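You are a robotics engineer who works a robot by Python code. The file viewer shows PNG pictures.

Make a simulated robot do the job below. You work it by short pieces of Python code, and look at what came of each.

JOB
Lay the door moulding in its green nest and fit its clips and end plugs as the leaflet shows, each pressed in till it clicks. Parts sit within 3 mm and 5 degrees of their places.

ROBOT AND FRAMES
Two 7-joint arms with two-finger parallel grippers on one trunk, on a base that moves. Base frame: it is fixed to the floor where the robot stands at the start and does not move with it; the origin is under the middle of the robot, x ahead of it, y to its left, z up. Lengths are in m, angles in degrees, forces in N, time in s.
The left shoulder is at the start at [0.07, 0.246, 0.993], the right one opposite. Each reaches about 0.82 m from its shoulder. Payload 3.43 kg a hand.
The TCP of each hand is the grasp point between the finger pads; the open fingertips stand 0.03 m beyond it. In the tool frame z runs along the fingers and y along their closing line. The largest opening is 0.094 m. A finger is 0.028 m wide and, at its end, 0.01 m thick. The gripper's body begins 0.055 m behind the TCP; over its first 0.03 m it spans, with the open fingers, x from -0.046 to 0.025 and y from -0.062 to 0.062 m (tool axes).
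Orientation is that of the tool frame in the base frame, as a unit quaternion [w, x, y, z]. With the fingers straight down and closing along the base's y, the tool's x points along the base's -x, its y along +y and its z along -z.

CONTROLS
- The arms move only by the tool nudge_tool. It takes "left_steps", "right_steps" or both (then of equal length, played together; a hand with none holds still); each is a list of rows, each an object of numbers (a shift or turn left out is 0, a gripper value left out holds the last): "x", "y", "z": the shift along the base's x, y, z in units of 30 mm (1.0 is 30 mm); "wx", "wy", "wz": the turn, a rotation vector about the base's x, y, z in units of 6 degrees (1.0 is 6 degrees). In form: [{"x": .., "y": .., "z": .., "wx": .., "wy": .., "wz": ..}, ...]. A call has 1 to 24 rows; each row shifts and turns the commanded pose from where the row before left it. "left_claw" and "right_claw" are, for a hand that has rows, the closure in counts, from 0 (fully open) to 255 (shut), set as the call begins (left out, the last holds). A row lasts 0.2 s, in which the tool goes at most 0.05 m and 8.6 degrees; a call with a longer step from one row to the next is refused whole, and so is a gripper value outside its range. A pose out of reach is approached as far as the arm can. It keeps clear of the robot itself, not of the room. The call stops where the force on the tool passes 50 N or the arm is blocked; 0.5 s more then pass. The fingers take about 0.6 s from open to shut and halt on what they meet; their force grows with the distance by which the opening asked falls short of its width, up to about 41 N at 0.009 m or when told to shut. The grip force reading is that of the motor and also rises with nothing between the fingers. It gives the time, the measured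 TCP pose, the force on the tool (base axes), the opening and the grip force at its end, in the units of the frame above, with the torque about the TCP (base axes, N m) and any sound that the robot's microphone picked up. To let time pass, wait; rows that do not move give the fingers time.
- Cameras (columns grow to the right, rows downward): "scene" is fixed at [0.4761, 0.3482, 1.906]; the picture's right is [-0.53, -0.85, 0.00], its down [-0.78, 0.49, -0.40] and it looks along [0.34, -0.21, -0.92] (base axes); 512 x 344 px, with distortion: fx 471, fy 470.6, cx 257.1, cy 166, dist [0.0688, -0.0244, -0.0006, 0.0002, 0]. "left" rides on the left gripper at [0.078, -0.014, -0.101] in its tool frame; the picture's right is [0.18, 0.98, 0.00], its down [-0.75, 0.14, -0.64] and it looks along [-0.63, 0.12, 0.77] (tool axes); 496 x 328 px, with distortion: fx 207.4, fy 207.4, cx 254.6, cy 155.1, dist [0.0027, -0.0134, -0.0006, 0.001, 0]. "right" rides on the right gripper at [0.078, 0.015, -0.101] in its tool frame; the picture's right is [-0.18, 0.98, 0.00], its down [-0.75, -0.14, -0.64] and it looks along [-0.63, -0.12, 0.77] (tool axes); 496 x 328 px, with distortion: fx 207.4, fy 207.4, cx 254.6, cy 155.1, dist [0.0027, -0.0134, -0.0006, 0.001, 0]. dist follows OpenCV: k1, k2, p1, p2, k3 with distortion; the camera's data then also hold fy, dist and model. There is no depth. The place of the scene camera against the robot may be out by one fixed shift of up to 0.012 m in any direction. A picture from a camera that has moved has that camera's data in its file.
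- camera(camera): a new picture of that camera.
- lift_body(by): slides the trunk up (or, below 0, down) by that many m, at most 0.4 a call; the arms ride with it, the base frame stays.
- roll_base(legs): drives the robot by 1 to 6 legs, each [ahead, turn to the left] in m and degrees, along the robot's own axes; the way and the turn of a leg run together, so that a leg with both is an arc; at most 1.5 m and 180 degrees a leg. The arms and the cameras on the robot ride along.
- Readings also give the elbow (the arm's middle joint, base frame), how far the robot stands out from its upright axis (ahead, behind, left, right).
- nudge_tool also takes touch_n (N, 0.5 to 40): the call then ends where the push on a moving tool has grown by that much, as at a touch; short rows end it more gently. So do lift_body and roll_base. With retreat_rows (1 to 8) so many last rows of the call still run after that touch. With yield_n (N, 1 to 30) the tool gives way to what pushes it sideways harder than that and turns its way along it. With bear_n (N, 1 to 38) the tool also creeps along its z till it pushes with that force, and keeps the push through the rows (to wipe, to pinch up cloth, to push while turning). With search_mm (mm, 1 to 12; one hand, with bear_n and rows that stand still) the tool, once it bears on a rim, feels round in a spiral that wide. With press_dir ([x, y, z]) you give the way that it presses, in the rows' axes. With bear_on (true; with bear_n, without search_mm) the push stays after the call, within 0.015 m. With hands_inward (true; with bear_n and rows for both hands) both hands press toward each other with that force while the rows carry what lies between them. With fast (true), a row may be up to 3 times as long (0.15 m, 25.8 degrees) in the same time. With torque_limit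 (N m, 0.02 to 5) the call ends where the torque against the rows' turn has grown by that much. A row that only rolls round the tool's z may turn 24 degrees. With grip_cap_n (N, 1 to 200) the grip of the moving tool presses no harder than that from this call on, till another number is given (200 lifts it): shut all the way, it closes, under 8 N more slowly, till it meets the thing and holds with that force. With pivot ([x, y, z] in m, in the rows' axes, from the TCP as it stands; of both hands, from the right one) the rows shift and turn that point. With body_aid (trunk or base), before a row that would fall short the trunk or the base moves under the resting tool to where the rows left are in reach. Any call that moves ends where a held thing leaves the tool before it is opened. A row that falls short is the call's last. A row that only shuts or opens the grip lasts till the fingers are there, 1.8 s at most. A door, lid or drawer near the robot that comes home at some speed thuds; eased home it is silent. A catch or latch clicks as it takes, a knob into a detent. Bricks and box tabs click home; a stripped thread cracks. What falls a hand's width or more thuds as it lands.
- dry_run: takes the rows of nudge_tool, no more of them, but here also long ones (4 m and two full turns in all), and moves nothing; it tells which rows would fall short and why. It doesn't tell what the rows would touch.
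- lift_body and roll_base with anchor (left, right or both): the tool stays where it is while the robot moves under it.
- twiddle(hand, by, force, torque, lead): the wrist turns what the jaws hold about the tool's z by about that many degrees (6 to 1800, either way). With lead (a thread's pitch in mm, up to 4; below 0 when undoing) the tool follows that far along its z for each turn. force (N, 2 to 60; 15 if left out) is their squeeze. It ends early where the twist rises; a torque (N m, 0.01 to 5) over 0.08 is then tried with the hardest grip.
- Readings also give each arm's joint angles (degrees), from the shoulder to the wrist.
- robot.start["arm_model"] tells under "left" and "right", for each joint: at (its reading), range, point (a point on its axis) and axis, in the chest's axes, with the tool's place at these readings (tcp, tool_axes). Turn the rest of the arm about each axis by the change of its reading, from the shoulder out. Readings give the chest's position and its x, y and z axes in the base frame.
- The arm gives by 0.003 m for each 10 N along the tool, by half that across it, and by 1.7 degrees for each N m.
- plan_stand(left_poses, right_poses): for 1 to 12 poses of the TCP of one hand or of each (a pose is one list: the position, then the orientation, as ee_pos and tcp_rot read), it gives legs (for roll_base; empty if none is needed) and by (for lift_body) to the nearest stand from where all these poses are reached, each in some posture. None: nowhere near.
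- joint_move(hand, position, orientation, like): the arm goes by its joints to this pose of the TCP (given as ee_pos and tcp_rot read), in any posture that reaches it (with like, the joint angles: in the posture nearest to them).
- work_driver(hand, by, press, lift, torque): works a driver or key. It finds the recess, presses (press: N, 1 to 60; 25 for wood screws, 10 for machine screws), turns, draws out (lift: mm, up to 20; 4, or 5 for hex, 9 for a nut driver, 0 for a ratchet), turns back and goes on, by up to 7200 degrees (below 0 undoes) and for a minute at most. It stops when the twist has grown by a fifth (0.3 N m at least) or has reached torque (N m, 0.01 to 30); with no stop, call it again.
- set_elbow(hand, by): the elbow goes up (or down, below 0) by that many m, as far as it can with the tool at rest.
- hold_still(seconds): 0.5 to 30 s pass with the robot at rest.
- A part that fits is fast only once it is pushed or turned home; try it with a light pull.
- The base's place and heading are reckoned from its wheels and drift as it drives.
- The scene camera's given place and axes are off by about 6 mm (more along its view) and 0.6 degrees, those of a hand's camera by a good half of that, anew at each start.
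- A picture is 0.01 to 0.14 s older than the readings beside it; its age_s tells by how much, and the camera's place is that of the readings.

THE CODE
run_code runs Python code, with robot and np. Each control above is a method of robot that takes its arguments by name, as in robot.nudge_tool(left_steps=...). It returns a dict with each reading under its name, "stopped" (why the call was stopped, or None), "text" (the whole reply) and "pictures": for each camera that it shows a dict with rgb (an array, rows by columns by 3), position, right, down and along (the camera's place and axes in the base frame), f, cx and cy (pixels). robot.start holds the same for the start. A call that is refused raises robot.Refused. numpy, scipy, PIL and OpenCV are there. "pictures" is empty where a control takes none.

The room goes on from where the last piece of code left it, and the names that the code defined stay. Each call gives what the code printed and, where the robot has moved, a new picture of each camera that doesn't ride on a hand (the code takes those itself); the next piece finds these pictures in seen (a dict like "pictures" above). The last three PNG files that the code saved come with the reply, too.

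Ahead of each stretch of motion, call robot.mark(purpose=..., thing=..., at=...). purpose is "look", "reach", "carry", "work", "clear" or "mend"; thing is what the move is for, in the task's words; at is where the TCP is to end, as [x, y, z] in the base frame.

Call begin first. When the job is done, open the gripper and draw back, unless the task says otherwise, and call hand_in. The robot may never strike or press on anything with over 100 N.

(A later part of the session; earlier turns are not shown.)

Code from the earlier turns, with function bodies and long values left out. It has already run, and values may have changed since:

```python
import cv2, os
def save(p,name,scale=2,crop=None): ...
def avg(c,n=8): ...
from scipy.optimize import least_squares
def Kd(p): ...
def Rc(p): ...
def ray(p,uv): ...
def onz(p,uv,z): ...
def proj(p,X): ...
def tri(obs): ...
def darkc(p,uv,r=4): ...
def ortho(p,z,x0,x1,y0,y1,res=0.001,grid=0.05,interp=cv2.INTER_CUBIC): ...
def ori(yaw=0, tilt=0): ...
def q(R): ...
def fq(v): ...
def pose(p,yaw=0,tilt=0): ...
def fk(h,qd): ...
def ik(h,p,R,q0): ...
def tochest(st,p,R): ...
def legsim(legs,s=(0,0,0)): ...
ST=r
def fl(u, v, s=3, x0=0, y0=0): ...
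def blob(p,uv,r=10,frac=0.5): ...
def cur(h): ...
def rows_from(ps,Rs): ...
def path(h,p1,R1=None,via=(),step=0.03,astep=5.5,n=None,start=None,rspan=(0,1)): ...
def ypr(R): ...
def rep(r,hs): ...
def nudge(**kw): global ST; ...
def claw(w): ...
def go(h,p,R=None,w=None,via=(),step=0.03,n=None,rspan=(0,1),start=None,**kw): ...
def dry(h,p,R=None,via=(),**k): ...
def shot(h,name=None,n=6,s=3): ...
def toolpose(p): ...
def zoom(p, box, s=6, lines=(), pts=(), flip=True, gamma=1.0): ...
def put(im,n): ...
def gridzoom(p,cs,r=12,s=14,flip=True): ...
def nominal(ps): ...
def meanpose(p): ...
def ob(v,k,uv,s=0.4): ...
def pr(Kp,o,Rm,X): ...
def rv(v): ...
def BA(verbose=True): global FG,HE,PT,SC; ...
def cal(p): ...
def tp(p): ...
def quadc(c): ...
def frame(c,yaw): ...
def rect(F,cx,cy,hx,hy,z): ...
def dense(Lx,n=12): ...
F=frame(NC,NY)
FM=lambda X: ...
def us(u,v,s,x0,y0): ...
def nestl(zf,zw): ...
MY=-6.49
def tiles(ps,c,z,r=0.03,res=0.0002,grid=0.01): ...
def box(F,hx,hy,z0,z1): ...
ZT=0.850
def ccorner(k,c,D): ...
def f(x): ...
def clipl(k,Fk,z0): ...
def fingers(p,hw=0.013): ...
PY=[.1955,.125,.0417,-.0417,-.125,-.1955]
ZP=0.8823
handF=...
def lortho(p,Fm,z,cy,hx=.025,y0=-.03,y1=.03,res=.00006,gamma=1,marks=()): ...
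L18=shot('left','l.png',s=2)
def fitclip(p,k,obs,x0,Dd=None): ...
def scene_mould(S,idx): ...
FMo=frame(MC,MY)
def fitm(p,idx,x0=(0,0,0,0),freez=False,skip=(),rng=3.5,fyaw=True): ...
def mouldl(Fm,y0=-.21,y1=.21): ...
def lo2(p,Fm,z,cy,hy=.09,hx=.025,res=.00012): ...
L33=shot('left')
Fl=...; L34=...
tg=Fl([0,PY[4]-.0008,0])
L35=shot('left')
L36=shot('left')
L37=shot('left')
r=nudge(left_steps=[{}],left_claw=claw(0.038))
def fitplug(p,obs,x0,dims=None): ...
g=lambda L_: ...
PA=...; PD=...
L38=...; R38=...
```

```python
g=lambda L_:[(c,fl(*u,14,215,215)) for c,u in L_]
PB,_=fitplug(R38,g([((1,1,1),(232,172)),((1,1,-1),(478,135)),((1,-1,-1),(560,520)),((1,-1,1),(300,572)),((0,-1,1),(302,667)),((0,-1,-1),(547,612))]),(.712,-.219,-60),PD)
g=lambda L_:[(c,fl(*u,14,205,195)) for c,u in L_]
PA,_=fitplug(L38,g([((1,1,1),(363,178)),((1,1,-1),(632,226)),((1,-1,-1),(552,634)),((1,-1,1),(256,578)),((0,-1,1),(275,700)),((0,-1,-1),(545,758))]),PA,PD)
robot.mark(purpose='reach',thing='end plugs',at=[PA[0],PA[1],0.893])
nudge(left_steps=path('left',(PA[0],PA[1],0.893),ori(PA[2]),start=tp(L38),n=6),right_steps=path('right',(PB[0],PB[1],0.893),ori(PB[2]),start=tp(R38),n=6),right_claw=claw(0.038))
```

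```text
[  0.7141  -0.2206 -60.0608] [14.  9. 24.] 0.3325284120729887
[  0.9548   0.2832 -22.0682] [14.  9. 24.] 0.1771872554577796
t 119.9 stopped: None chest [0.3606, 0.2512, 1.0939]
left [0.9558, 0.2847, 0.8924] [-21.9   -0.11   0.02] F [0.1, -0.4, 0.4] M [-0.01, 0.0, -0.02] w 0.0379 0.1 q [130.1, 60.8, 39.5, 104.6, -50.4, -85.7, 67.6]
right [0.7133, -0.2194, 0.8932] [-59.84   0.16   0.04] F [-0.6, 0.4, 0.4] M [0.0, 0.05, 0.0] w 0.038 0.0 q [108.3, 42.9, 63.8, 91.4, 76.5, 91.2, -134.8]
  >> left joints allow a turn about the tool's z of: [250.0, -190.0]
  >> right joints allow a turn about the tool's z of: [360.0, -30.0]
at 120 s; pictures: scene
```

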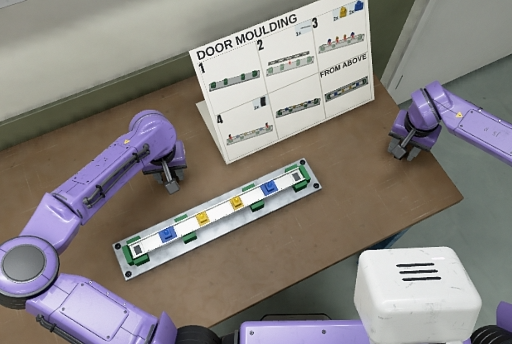

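```python
nudge(left_steps=[{}],right_steps=[{}],left_claw=255,right_claw=255,grip_cap_n=200)
L39=shot('left');R39=shot('right')
GL=tp(L39)[0][2]-ZT;GR=tp(R39)[0][2]-ZT;print(GL,GR)
def plugl(H): return box(H,PD[0],PD[1],0,PD[2])[:2]
put(np.hstack([zoom(cal(L39),(210,170,270,235),12,plugl(handF(L39,(0,0,GL))),gamma=.6),zoom(cal(R39),(218,170,278,235),12,plugl(handF(R39,(0,0,GR))),gamma=.6)]),'a.png')
tL=FMo([0.0015,PY[0]+.0008,0]);tR=FMo([0.0003,PY[5]-.0013,0]);print(tL,tR)
a=tp(L39)[0];b=tp(R39)[0]
viaL=[(a[0],a[1],0.985),(0.86,0.40,1.0)];viaR=[(b[0],b[1],0.98),(0.78,0.0,1.0)]
dry('left',(tL[0],tL[1],0.91),ori(MY),via=viaL);dry('right',(tR[0],tR[1],0.91),ori(MY),via=viaR);dry('right',(tR[0],tR[1],0.975),ori(MY),via=viaR)
```

```text
t 120.4 stopped: None chest [0.3604, 0.2512, 1.0939]
left [0.9559, 0.2846, 0.8925] [-21.9    0.27   0.18] F [0.6, 0.4, 0.2] M [0.02, 0.02, -0.01] w 0.0169 40.3 q [129.9, 60.4, 39.6, 104.1, -49.7, -86.1, 67.5]
right [0.7133, -0.2194, 0.893] [-59.84   0.16   0.04] F [-0.3, 0.3, -0.4] M [-0.02, 0.0, 0.02] w 0.0168 41.1 q [108.3, 42.9, 63.8, 91.4, 76.5, 91.2, -134.8]
  >> left_mean force: [0.25, 0.11, 0.23]
  >> right_mean force: [0.1, -0.3, 0.19]
  >> left joints allow a turn about the tool's z of: [250.0, -190.0]
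  >> right joints allow a turn about the tool's z of: [360.0, -30.0]
0.04247500978322416 0.042229815697766515
[0.8339 0.4274 0.    ] [0.7883 0.0369 0.    ]
every row is in reach
every row is in reach
every row is in reach
at 120 s; pictures: scene, a.png
```

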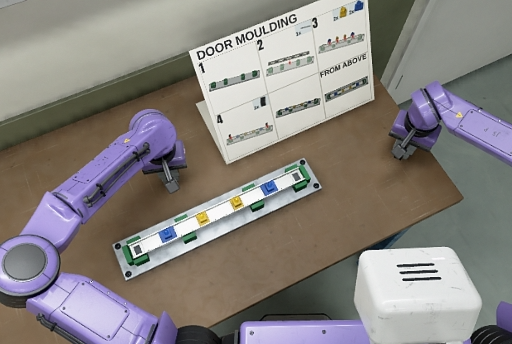

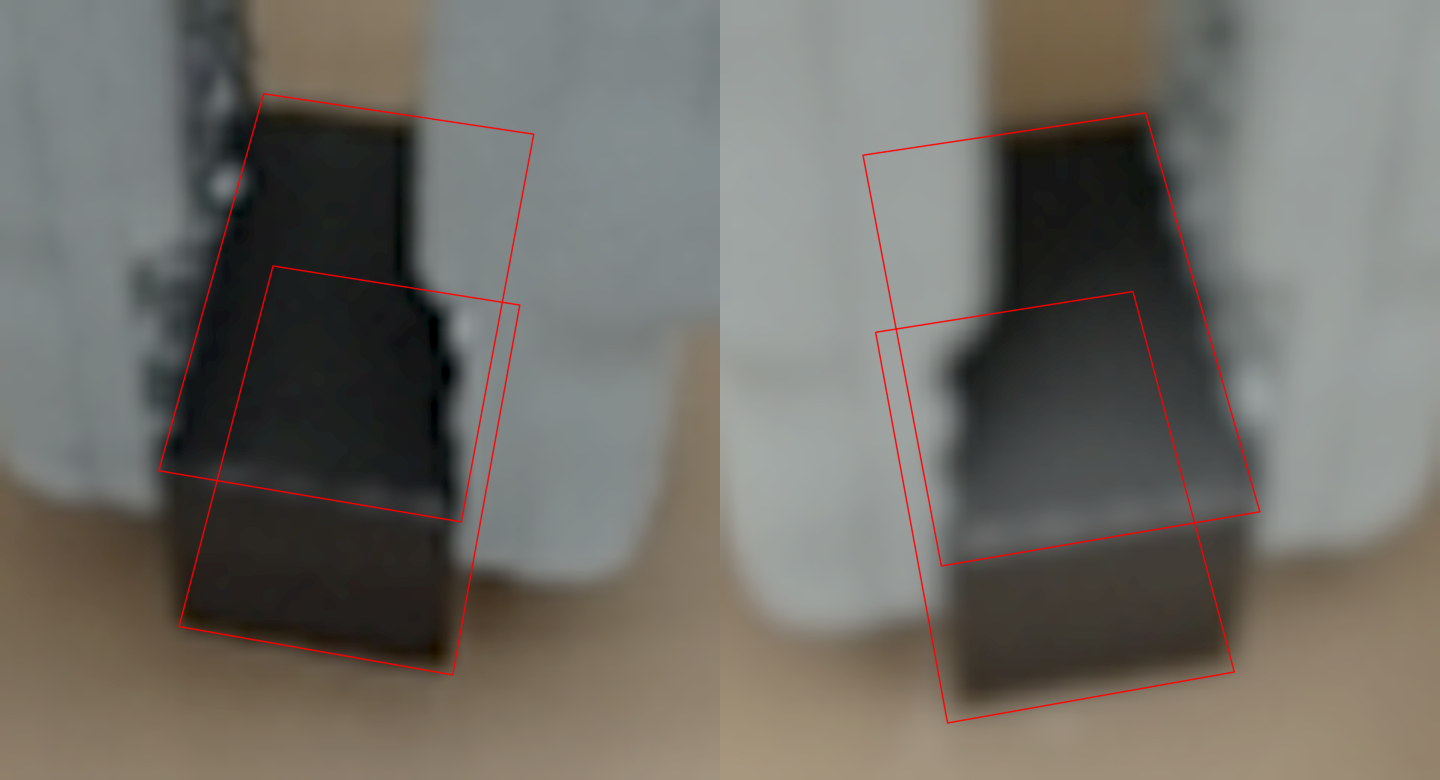

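```python
OL=(0,.0002,GL);OR=(.0005,0,GR)
robot.mark(purpose='carry',thing='end plugs',at=[tL[0],tL[1],0.925])
nudge(left_steps=path('left',(tL[0],tL[1],0.978),ori(MY),via=viaL,start=tp(L39),n=15,rspan=(.15,1)),right_steps=path('right',(tR[0],tR[1],0.978),ori(MY),via=viaR,start=tp(R39),n=15,rspan=(.12,1)))
L40=shot('left');R40=shot('right');print(tp(L40)[0],ypr(tp(L40)[1]),ST['left_elbow'],tp(R40)[0],ypr(tp(R40)[1]))
Fl,yl=fitm(L40,[0],(.001,.001,0,0),skip=[(0,'x',1)],fyaw=False)
Fr,yr=fitm(R40,[5],(.0005,-.001,0,0),skip=[(5,'x',1)],fyaw=False)
put(zoom(cal(L40),(170,175,420,290),6,mouldl(Fl,0,.21)+plugl(handF(L40,OL))),'a.png')
put(zoom(cal(R40),(70,175,320,290),6,mouldl(Fr,-.21,0)+plugl(handF(R40,OR))),'b.png')
```

```text
t 124.0 stopped: None chest [0.3607, 0.251, 1.0945]
left [0.8328, 0.4268, 0.9772] [-6.65 -0.12 -0.11] F [-0.1, 0.3, 0.2] M [-0.02, -0.01, -0.01] w 0.0169 40.7 q [140.2, 109.6, 61.0, 135.7, -24.3, -151.0, 118.2]
right [0.7897, 0.0359, 0.9773] [-6.77 -0.24 -0.1 ] F [0.3, 0.2, 0.3] M [0.03, -0.03, 0.0] w 0.0167 41.0 q [113.6, 9.0, 74.4, 84.1, 84.4, 98.1, -164.5]
  >> left joints allow a turn about the tool's z of: [300.0, -70.0]
  >> right joints allow a turn about the tool's z of: [340.0, 0.0]
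[0.833  0.4269 0.9776] [-6.755  -0.1858 -0.1551] [0.6633, 0.6833, 1.0298] [0.7895 0.0359 0.9778] [-6.7272 -0.1847 -0.1684]
fit dx dy yaw dz grow [ 0.97  0.75  0.   -0.    0.12] n 21 rms 0.09
fit dx dy yaw dz grow [ 2.87 -0.78  0.   -0.   -0.02] n 21 rms 0.1
at 124 s; pictures: scene, a.png, b.png
```

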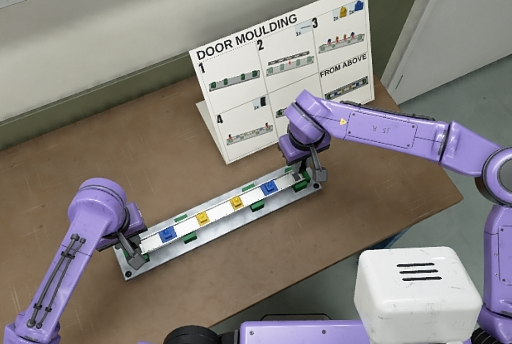

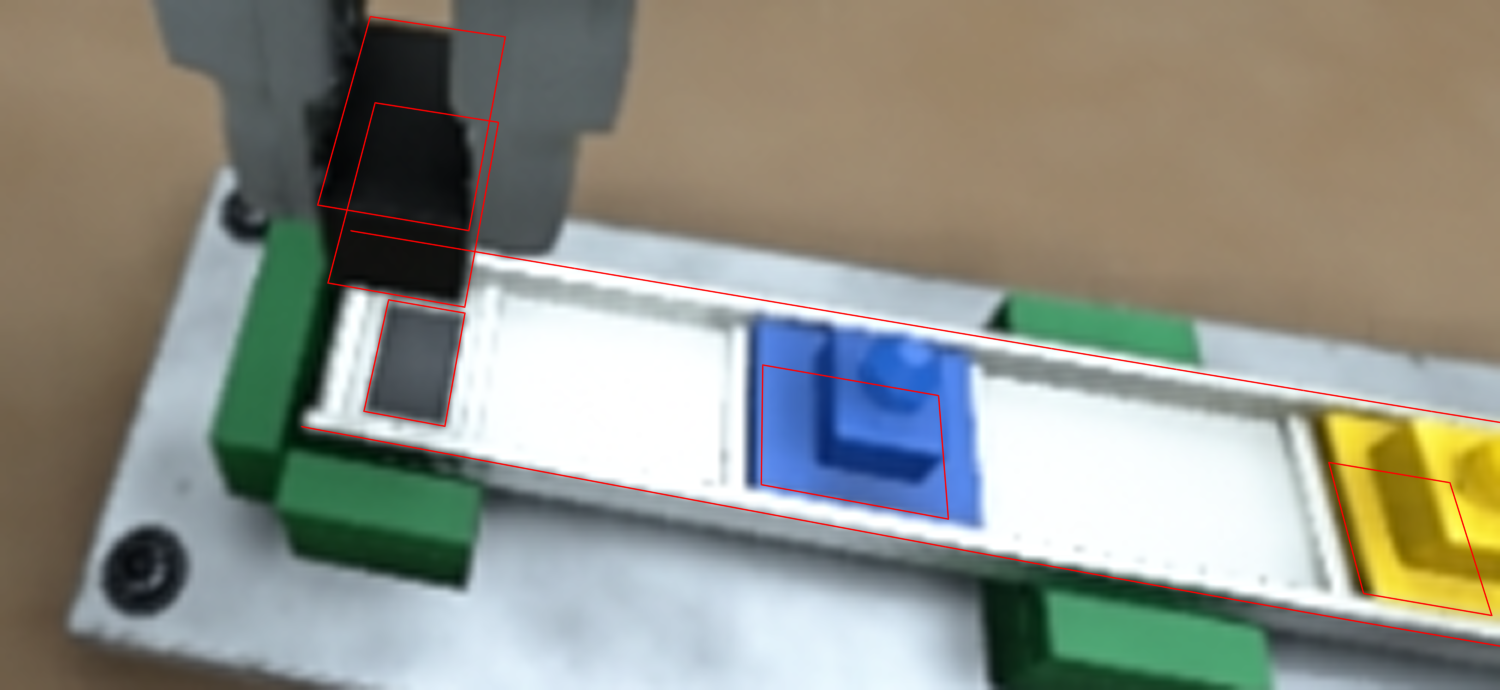

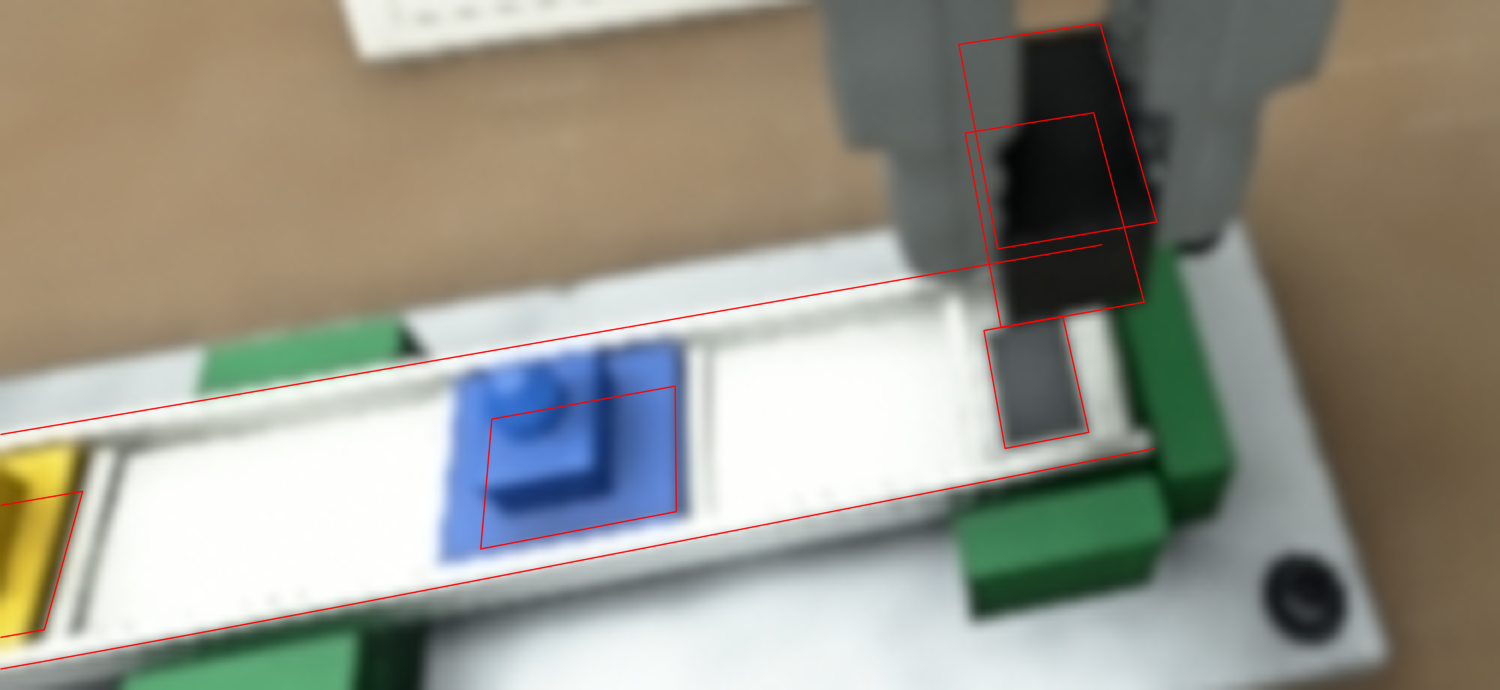

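```python
yl=yr=MY+.13
tL=Fl([0,PY[0]-.0002,0]);tR=Fr([-.0005,PY[5],0]);print(tL,tR)
nudge(left_steps=path('left',(tL[0],tL[1],0.940),ori(yl),start=tp(L40),n=4),right_steps=path('right',(tR[0],tR[1],0.940),ori(yr),start=tp(R40),n=4))
L41=shot('left');R41=shot('right');print(ypr(tp(L41)[1]),ST['left_elbow'],ypr(tp(R41)[1]))
print('L plug',handF(L41,OL)([0,0,0]),'pocket',Fl([0,PY[0],ZP]))
print('R plug',handF(R41,OR)([0,0,0]),'pocket',Fr([0,PY[5],ZP]))
def shiftm(pa,pb,Fm,y0,y1):
    # where the moulding appears in pb against pa, in its own axes (mm), from the plane of the clip's foot plate
    A,B=[cv2.cvtColor(lortho(p,Fm,ZP+.0085,0,.0175,y0,y1,.0002),cv2.COLOR_RGB2GRAY).astype(np.float32) for p in(pa,pb)]
    W=np.eye(2,3,dtype=np.float32);cc,W=cv2.findTransformECC(A,B,W,cv2.MOTION_TRANSLATION,(3,100,1e-6),None,5)
    return round(cc,3),round(-W[0,2]*.2,2),round(W[1,2]*.2,2)
print(shiftm(L40,L41,Fl,.133,.165),shiftm(R40,R41,Fr,-.165,-.133))
put(np.vstack([lo2(p,Fl,ZP+.009,.16,.07,res=.0001,hx=.024) for p in(L40,L41)]),'a.png')
put(np.vstack([lo2(p,Fr,ZP+.009,-.16,.07,res=.0001,hx=.024) for p in(R40,R41)]),'b.png')
```

```text
[0.8334 0.4272 0.    ] [0.7904 0.0372 0.    ]
t 125.3 stopped: None chest [0.3607, 0.2511, 1.0942]
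left [0.8337, 0.4274, 0.9417] [-6.31 -0.24 -0.1 ] F [-0.3, -0.5, -0.7] M [-0.02, -0.01, 0.0] w 0.0169 40.7 q [138.0, 112.9, 56.3, 137.0, -37.4, -142.6, 109.9]
right [0.789, 0.0373, 0.9399] [-6.19  0.34 -0.02] F [-0.2, 0.0, 0.7] M [-0.02, -0.01, 0.0] w 0.0167 41.1 q [109.9, 8.5, 73.0, 84.7, 83.1, 94.4, -162.5]
  >> left joints allow a turn about the tool's z of: [300.0, -70.0]
  >> right joints allow a turn about the tool's z of: [340.0, -10.0]
[-6.3054 -0.1972 -0.1151] [0.6511, 0.685, 1.017] [-6.2505  0.2403  0.0218]
L plug [0.8342 0.4267 0.8985] pocket [0.8334 0.4274 0.8823]
R plug [0.7897 0.0379 0.8972] pocket [0.7909 0.0372 0.8823]
(0.986, np.float32(0.64), np.float32(-0.16)) (0.992, np.float32(-1.3), np.float32(-0.21))
at 125 s; pictures: scene, a.png, b.png
```

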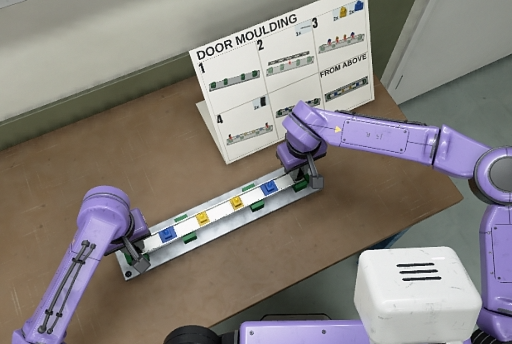

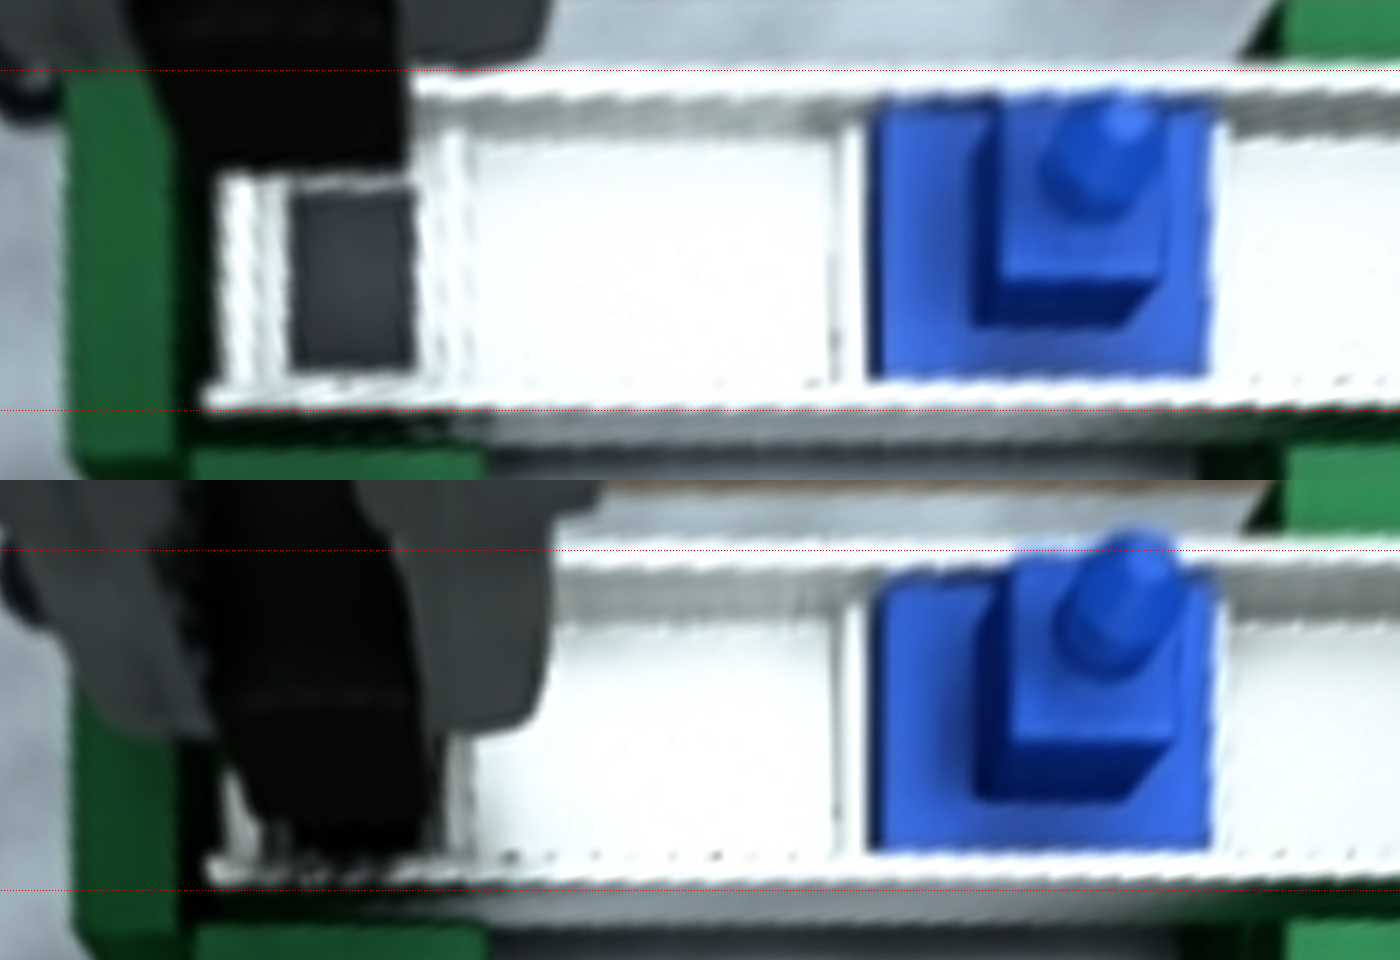

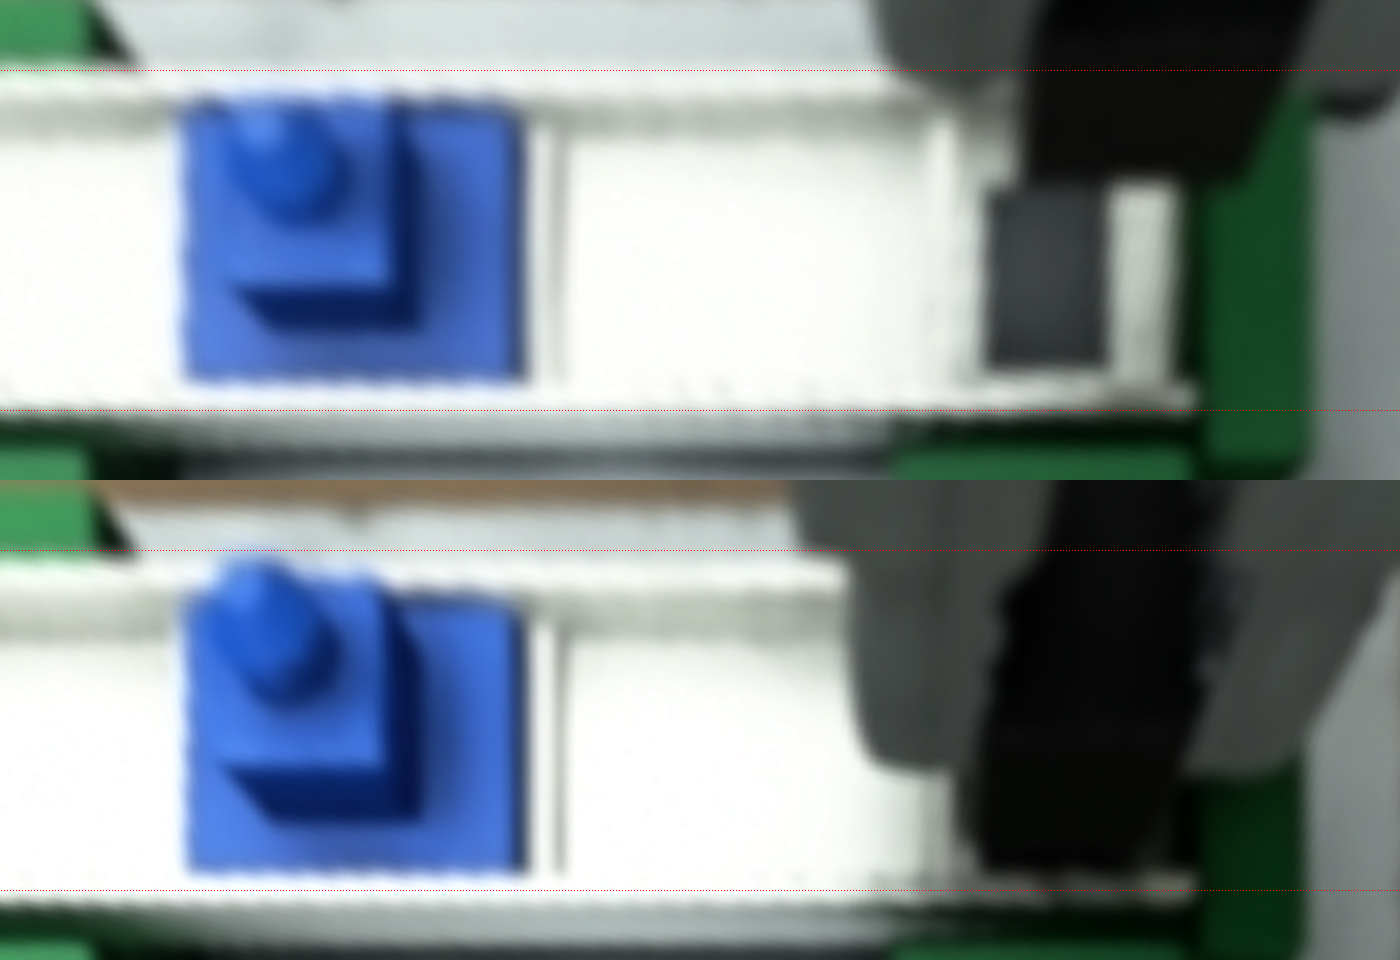

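```python
nudge(left_steps=[{'x':-.0002/.03,'y':.0005/.03,'z':-.0055/.03}])
robot.mark(purpose='work',thing='end plug',at=[0.834,0.4275,0.925])
r=nudge(left_steps=[{},{}],bear_n=27,search_mm=2)
L42=shot('left');R42=shot('right');print(tp(L42)[0],ypr(tp(L42)[1]))
print('R plug',handF(R42,OR)([0,0,0]),'pocket',Fr([0,PY[5],ZP]),shiftm(R40,R42,Fr,-.165,-.133))
put(zoom(cal(L42),(170,150,420,270),6,plugl(handF(L42,OL))[1:]),'b.png')
```

```text
t 126.0 stopped: None chest [0.3608, 0.2511, 1.0942]
left [0.8335, 0.4292, 0.9351] [-6.31 -0.12 -0.11] F [-0.2, -0.1, 0.7] M [0.01, 0.01, -0.03] w 0.0169 41.4 q [138.2, 113.8, 55.3, 137.2, -38.9, -142.1, 109.1]
  >> left joints allow a turn about the tool's z of: [290.0, -70.0]
t 130.0 stopped: stopped in row 2 (left hand): it sank and bears again, or is held from two sides; the commanded pose is now the measured one chest [0.3599, 0.2511, 1.0939]
left [0.8335, 0.4282, 0.9241] [-6.42  0.13  0.22] F [-3.1, -3.0, 3.2] M [-0.1, 0.14, 0.02] w 0.0169 40.9 q [138.0, 114.0, 53.5, 137.1, -41.9, -140.4, 107.3]
  >> left_mean force: [0.01, 0.55, 9.65]
  >> right_mean force: [0.02, -0.02, -0.04]
  >> left joints allow a turn about the tool's z of: [290.0, -70.0]
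  >> the left tool went since the first touch: [0.0005, -0.0003, -0.0064]
  >> heard: snap
  >> stopped in row 2 (left hand): it sank and bears again, or is held from two sides; the commanded pose is now the measured one
[0.8337 0.4278 0.9248] [-6.4583  0.0777  0.2057]
R plug [0.7894 0.0377 0.8973] pocket [0.7909 0.0372 0.8823] (0.99, np.float32(-1.37), np.float32(-0.02))
at 130 s; pictures: scene, b.png
```

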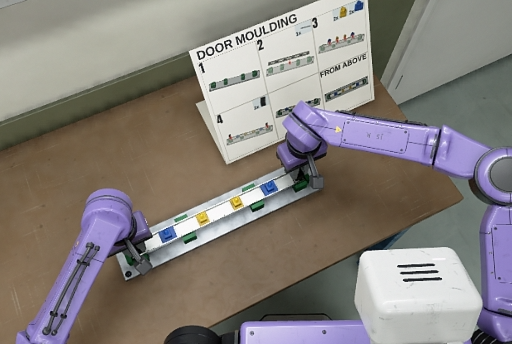

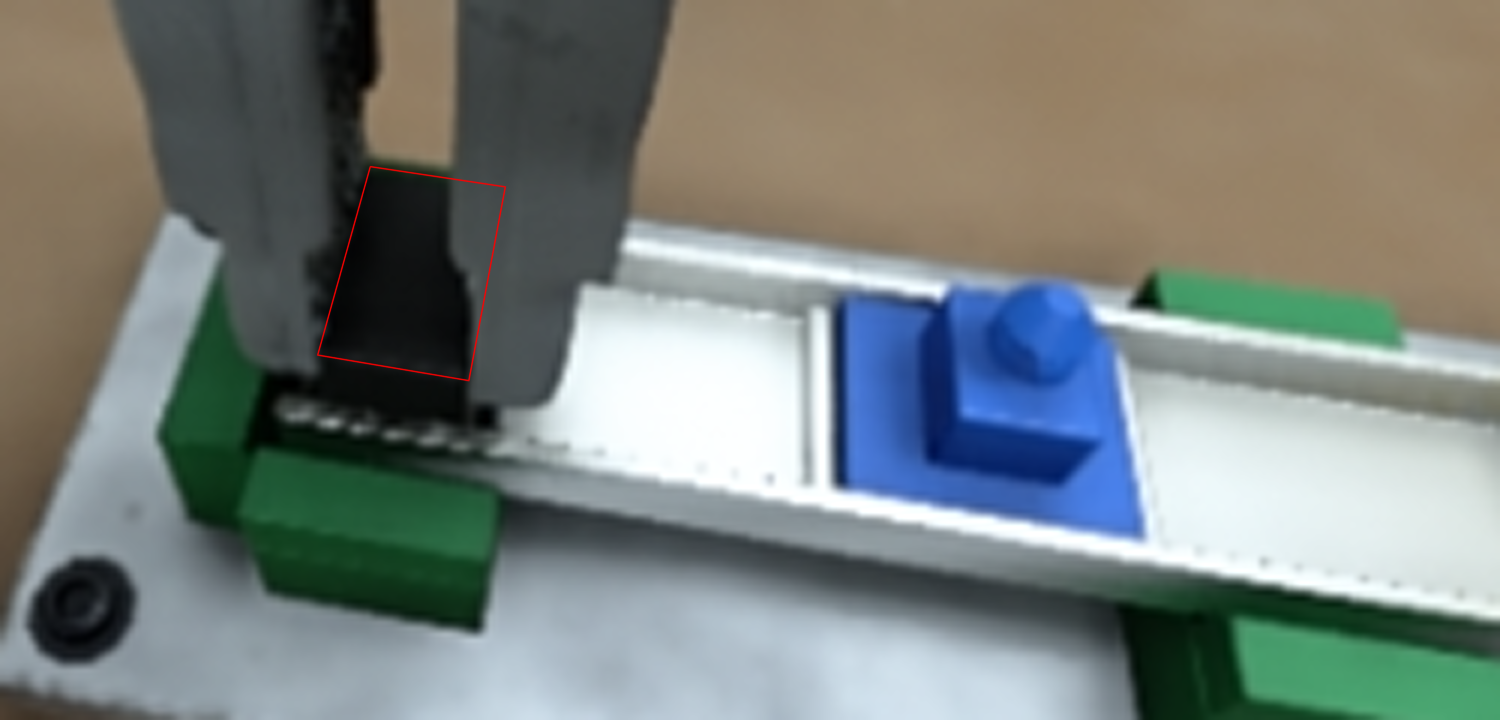

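```python
robot.mark(purpose='clear',thing='end plug',at=[0.834,0.428,1.06])
r=nudge(left_steps=[{}],left_claw=claw(0.04))
if 'pop' not in r['text']:
    t=cur('left')[0]
    go('left',(t[0],t[1],1.06))
    L43=shot('left','l.png');R43=shot('right')
    print('R plug',handF(R43,OR)([0,0,0]),'pocket',Fr([0,PY[5],ZP]),shiftm(R40,R43,Fr,-.165,-.133))
```

```text
t 131.4 stopped: None chest [0.3607, 0.2526, 1.0933]
left [0.8337, 0.4284, 0.9241] [-6.42  0.13  0.22] F [-0.1, 0.1, 0.3] M [0.01, 0.0, -0.01] w 0.0397 0.1 q [138.0, 114.1, 53.5, 137.2, -42.0, -140.3, 107.3]
  >> left_mean force: [-0.1, -0.12, -0.1]
  >> right_mean force: [-0.13, 0.08, -0.26]
  >> left joints allow a turn about the tool's z of: [290.0, -70.0]
t 133.2 stopped: None chest [0.3607, 0.2527, 1.0933]
left [0.8354, 0.4285, 1.0601] [-6.42  0.01  0.23] F [-0.6, 0.7, 0.7] M [-0.01, -0.01, -0.04] w 0.0397 0.1 q [121.2, 99.1, 91.4, 128.7, 1.7, -163.9, 133.1]
  >> left joints allow a turn about the tool's z of: [300.0, -70.0]
R plug [0.7899 0.0379 0.8973] pocket [0.7909 0.0372 0.8823] (0.989, np.float32(-1.45), np.float32(-0.01))
at 133 s; pictures: scene, l.png
```

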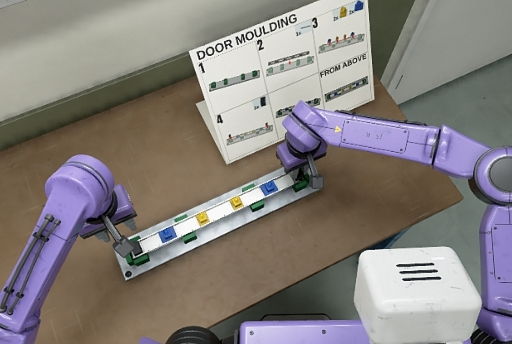

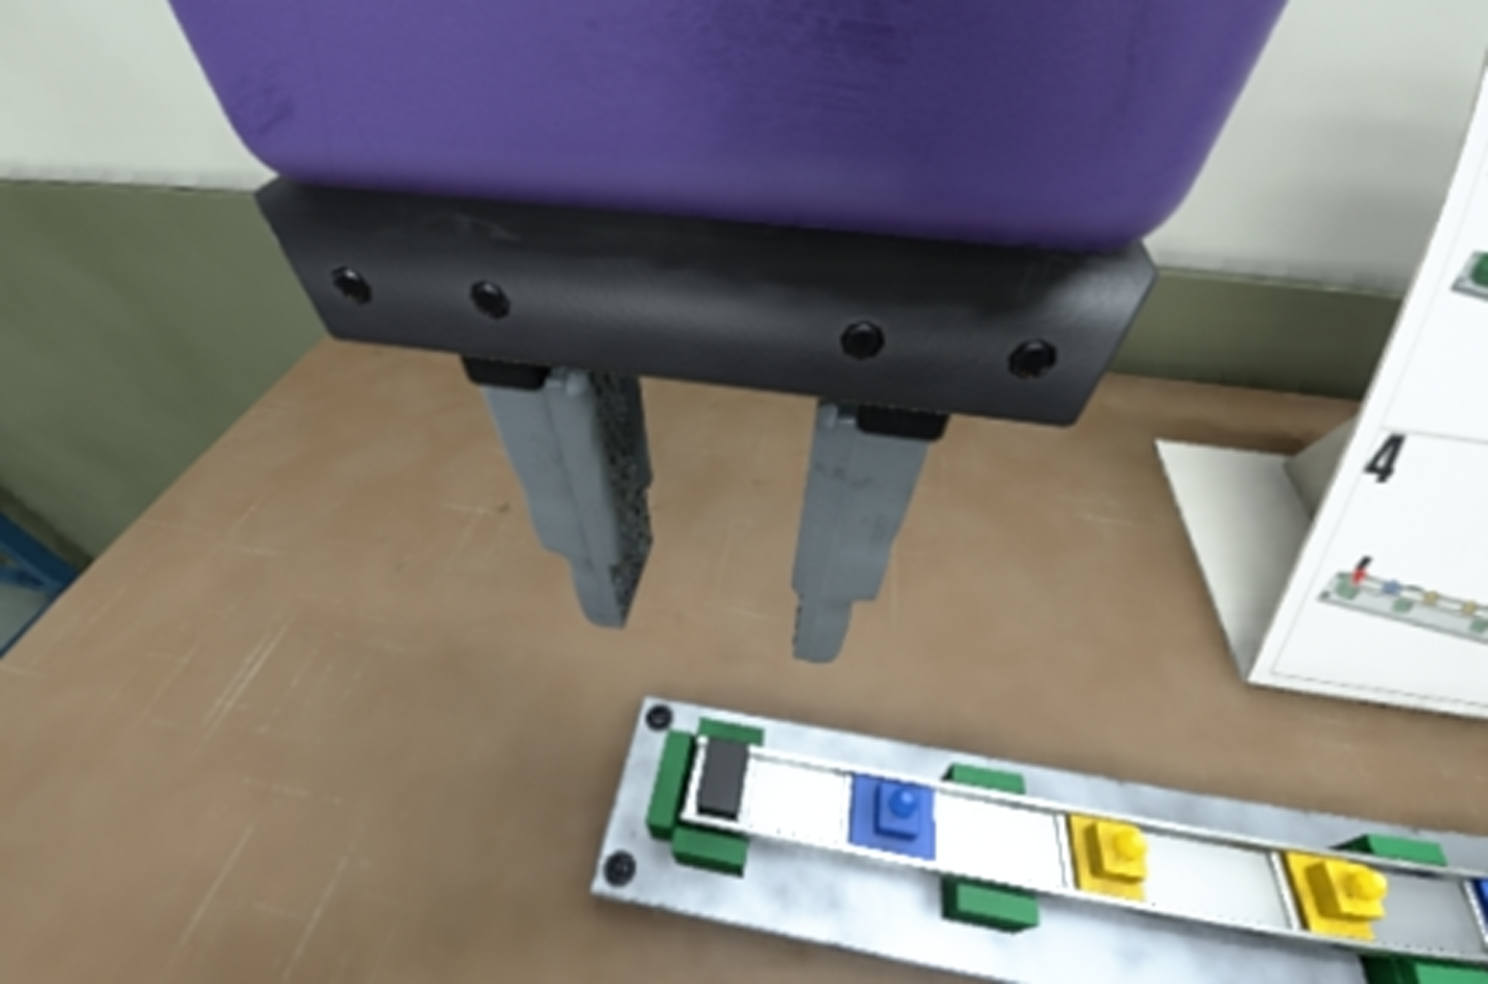

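```python
robot.mark(purpose='work',thing='end plug',at=[0.789,0.037,0.925])
nudge(right_steps=[{'x':-.0003/.03,'y':-.0006/.03,'z':-.0045/.03}])
r=nudge(right_steps=[{},{}],bear_n=27,search_mm=2)
R44=shot('right');print(tp(R44)[0],ypr(tp(R44)[1]))
put(zoom(cal(R44),(70,150,330,280),6,plugl(handF(R44,OR))[1:]),'b.png')
```

```text
t 134.0 stopped: None chest [0.3607, 0.2526, 1.0933]
right [0.7898, 0.0371, 0.935] [-6.31  0.34 -0.02] F [0.0, 0.1, 0.6] M [0.03, 0.0, -0.04] w 0.0167 41.3 q [109.4, 8.6, 72.7, 84.8, 82.9, 93.9, -162.3]
  >> right joints allow a turn about the tool's z of: [340.0, -10.0]
t 145.2 stopped: stopped in row 2 (right hand): it sank and bears again, or is held from two sides; the commanded pose is now the measured one chest [0.3602, 0.2527, 1.0928]
right [0.7912, 0.0382, 0.9252] [-6.07  0.45 -0.14] F [-3.8, 1.1, 3.8] M [0.05, 0.14, 0.01] w 0.0167 40.5 q [108.4, 7.9, 72.1, 84.3, 82.6, 93.1, -162.1]
  >> left_mean force: [-0.03, -0.07, 0.03]
  >> right_mean force: [0.38, 0.39, 8.11]
  >> right joints allow a turn about the tool's z of: [340.0, -10.0]
  >> the right tool went since the first touch: [0.0007, 0.0008, -0.0061]
  >> heard: snap
  >> stopped in row 2 (right hand): it sank and bears again, or is held from two sides; the commanded pose is now the measured one
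[0.7911 0.0384 0.9244] [-6.0384  0.4834 -0.1603]
at 145 s; pictures: scene, b.png
```

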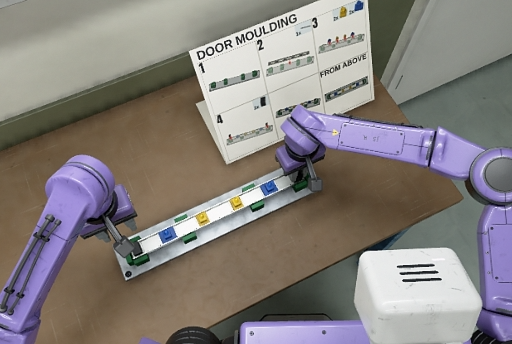

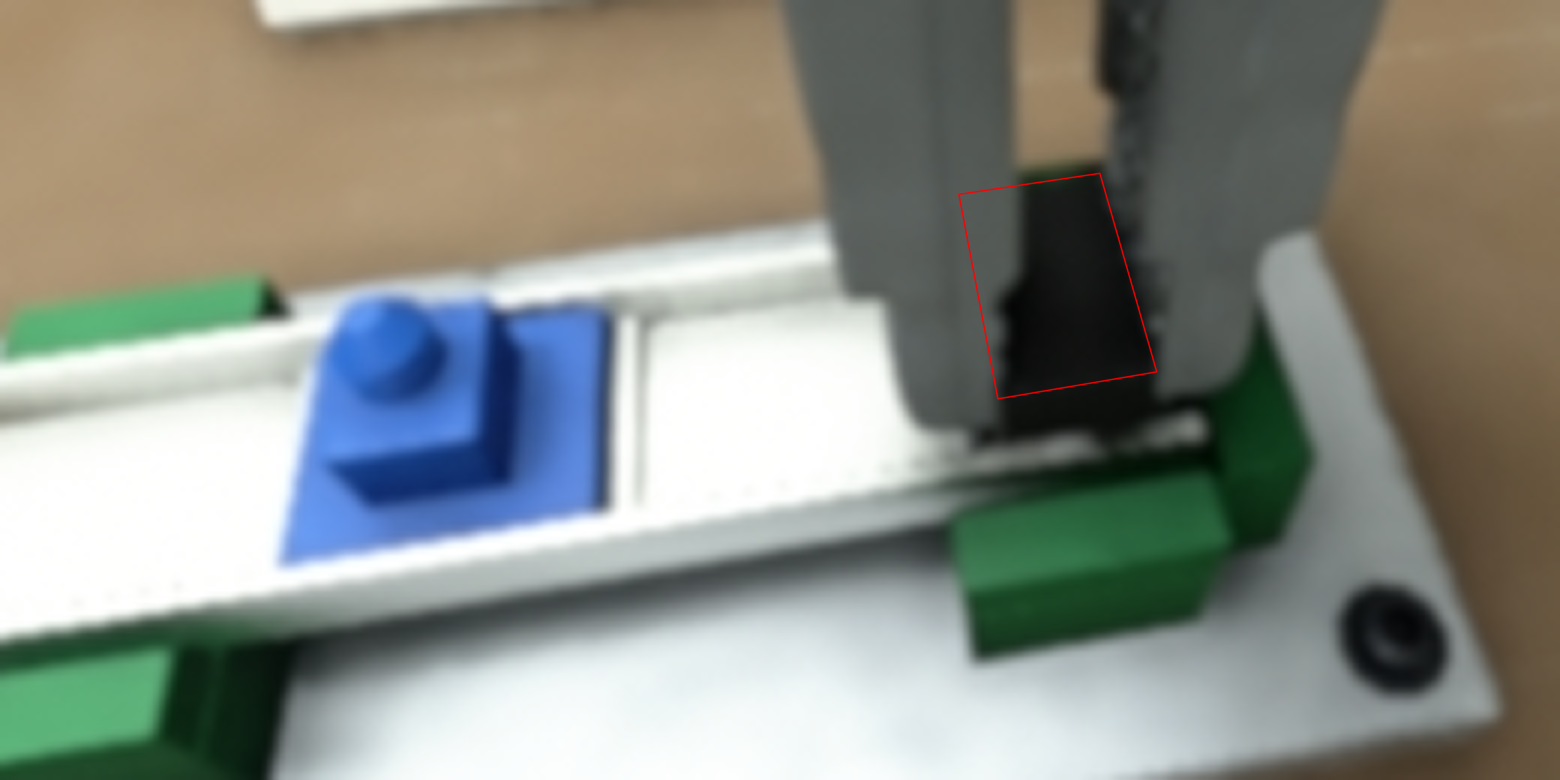

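```python
robot.mark(purpose='clear',thing='end plug',at=[0.74,0.0,1.07])
r=nudge(right_steps=[{}],right_claw=claw(0.04))
if 'pop' not in r['text']:
    t=cur('right')[0]
    go('right',(0.74,0.0,1.07),ori(-15),via=[(t[0],t[1],1.01)],rspan=(.3,1))
    R45=shot('right');L45=shot('left');S45=avg('scene',10)
    put(np.vstack([zoom(cal(L45),(190,225,496,328),5),zoom(cal(R45),(0,185,306,300),5)]),'a.png')
    put(zoom(cal(S45),(105,150,330,285),6,flip=False),'b.png')
    put(np.vstack([lo2(L45,F,.8865,.195,.04,res=.00007,hx=.032)[:,:1100],lo2(R45,F,.8865,-.195,.04,res=.00007,hx=.032)[:,:1100]])[::2,::2],'c.png')
```

```text
t 146.2 stopped: None chest [0.3607, 0.2526, 1.0933]
right [0.7915, 0.0383, 0.9254] [-6.07  0.57 -0.14] F [-0.9, -0.2, 0.2] M [0.01, -0.01, -0.01] w 0.0397 0.0 q [108.4, 7.9, 72.1, 84.3, 82.6, 93.1, -162.1]
  >> left_mean force: [0.11, 0.05, 0.24]
  >> right_mean force: [-0.4, -0.39, 0.17]
  >> right joints allow a turn about the tool's z of: [340.0, -10.0]
t 148.3 stopped: None chest [0.3608, 0.2527, 1.0933]
right [0.7409, -0.0014, 1.0685] [-14.82  -0.23   0.03] F [0.6, 0.2, -0.1] M [-0.05, 0.0, -0.05] w 0.0397 0.0 q [124.6, 19.9, 76.7, 91.9, 87.6, 107.7, -163.2]
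  >> right joints allow a turn about the tool's z of: [360.0, 0.0]
at 148 s; pictures: scene, a.png, b.png, c.png
```

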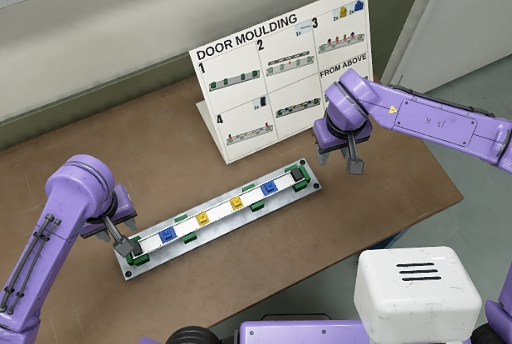

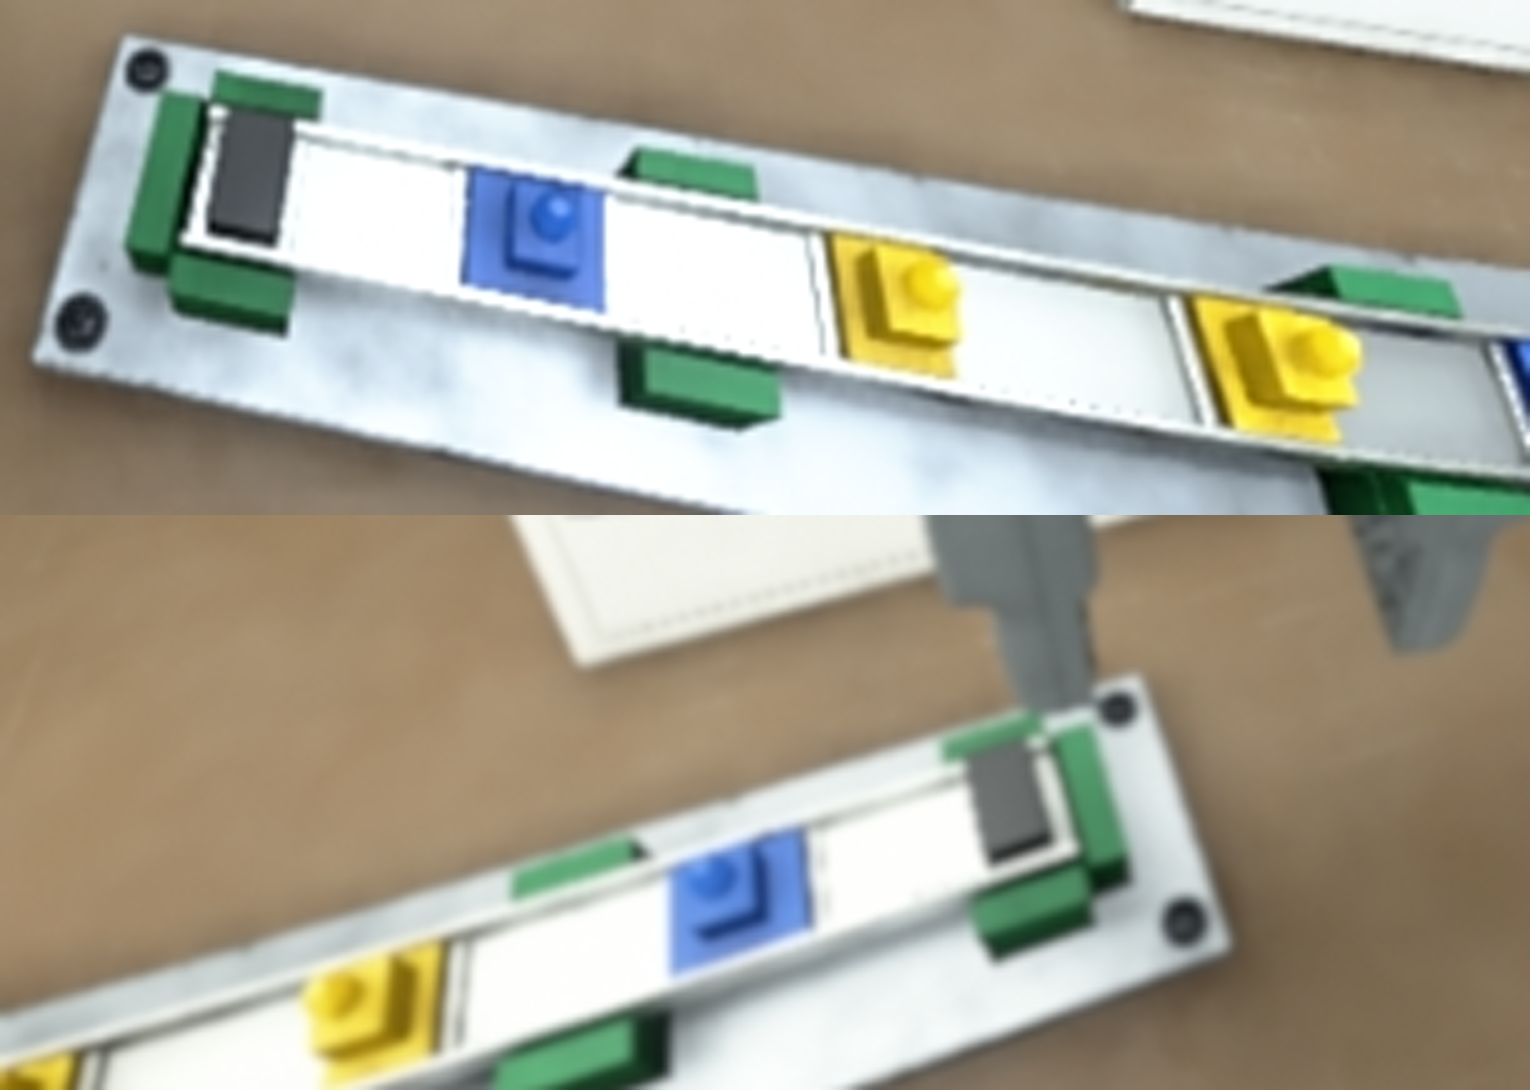

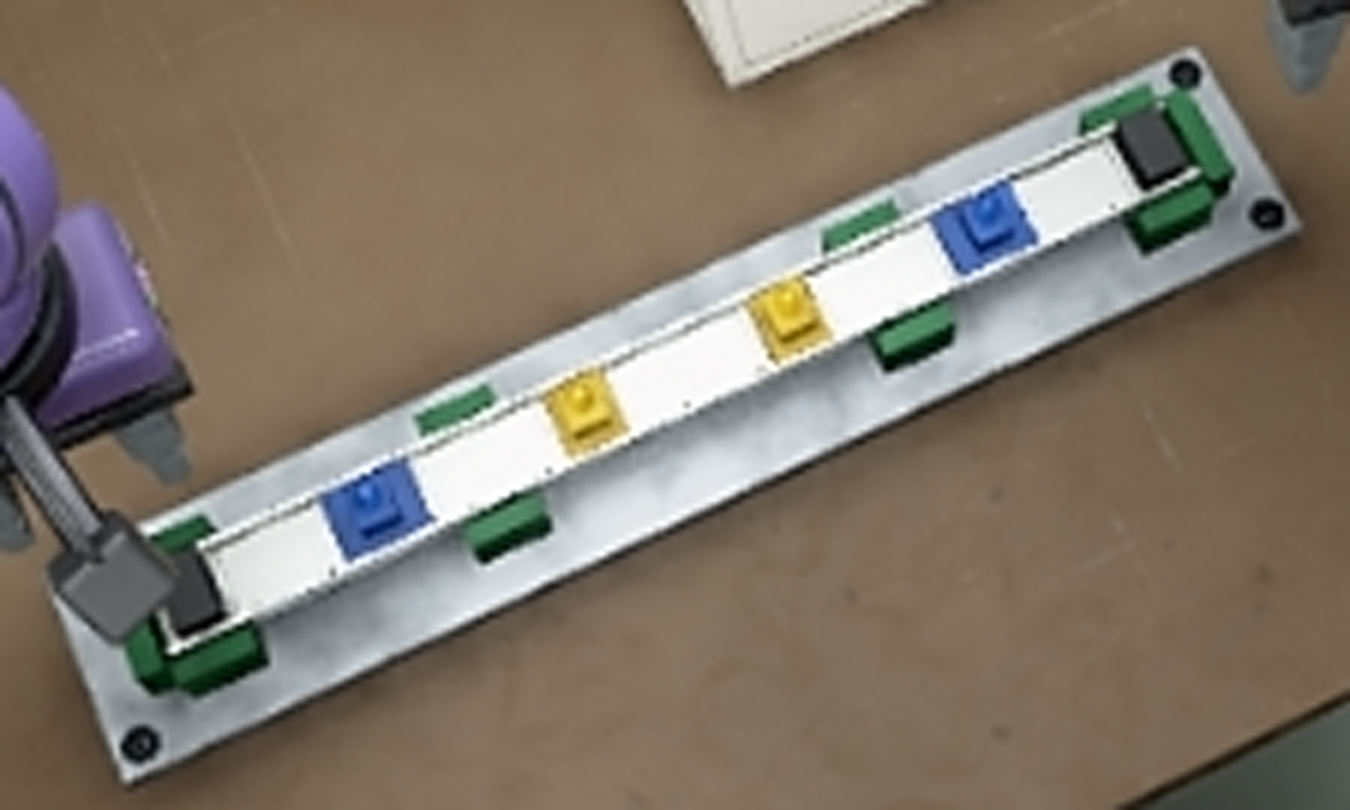

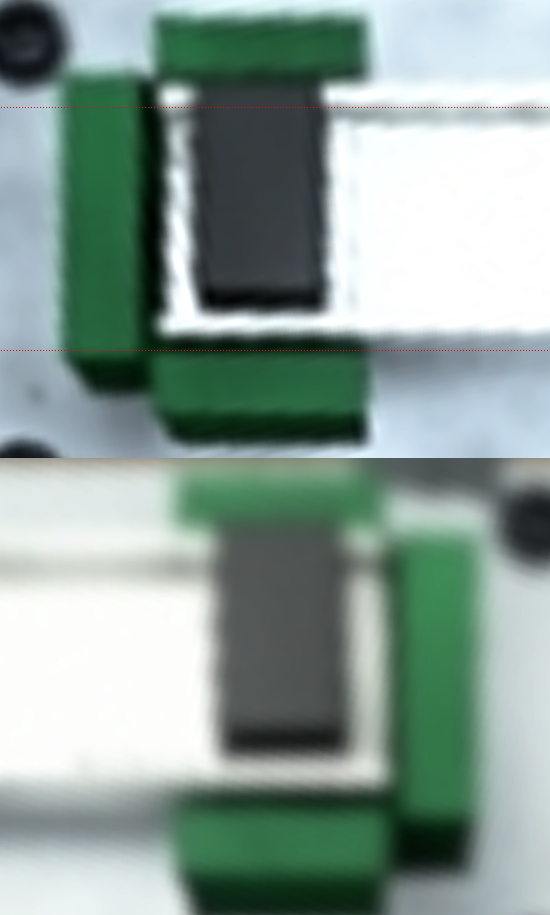

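```python
Fq=frame(FMo([.002,.0015,0]),MY+.1)
def tile(p,i,z):
    im=np.ascontiguousarray(np.rot90(lortho(p,Fq,z,PY[i],.02,-.026,.026,.00007,.8,()),-1))[:570,:742].copy()
    return im
put(np.vstack([np.hstack([tile(p,i,ZP+.009) for p in ps]) for ps,i in(((L42,L33),1),((L33,L37),3))]),'a.png')
put(np.hstack([zoom(cal(p),(105,158,185,218),9,gamma=.7) for p in(L33,L37)]),'b.png')
```

```text
at 148 s; pictures: a.png, b.png
```

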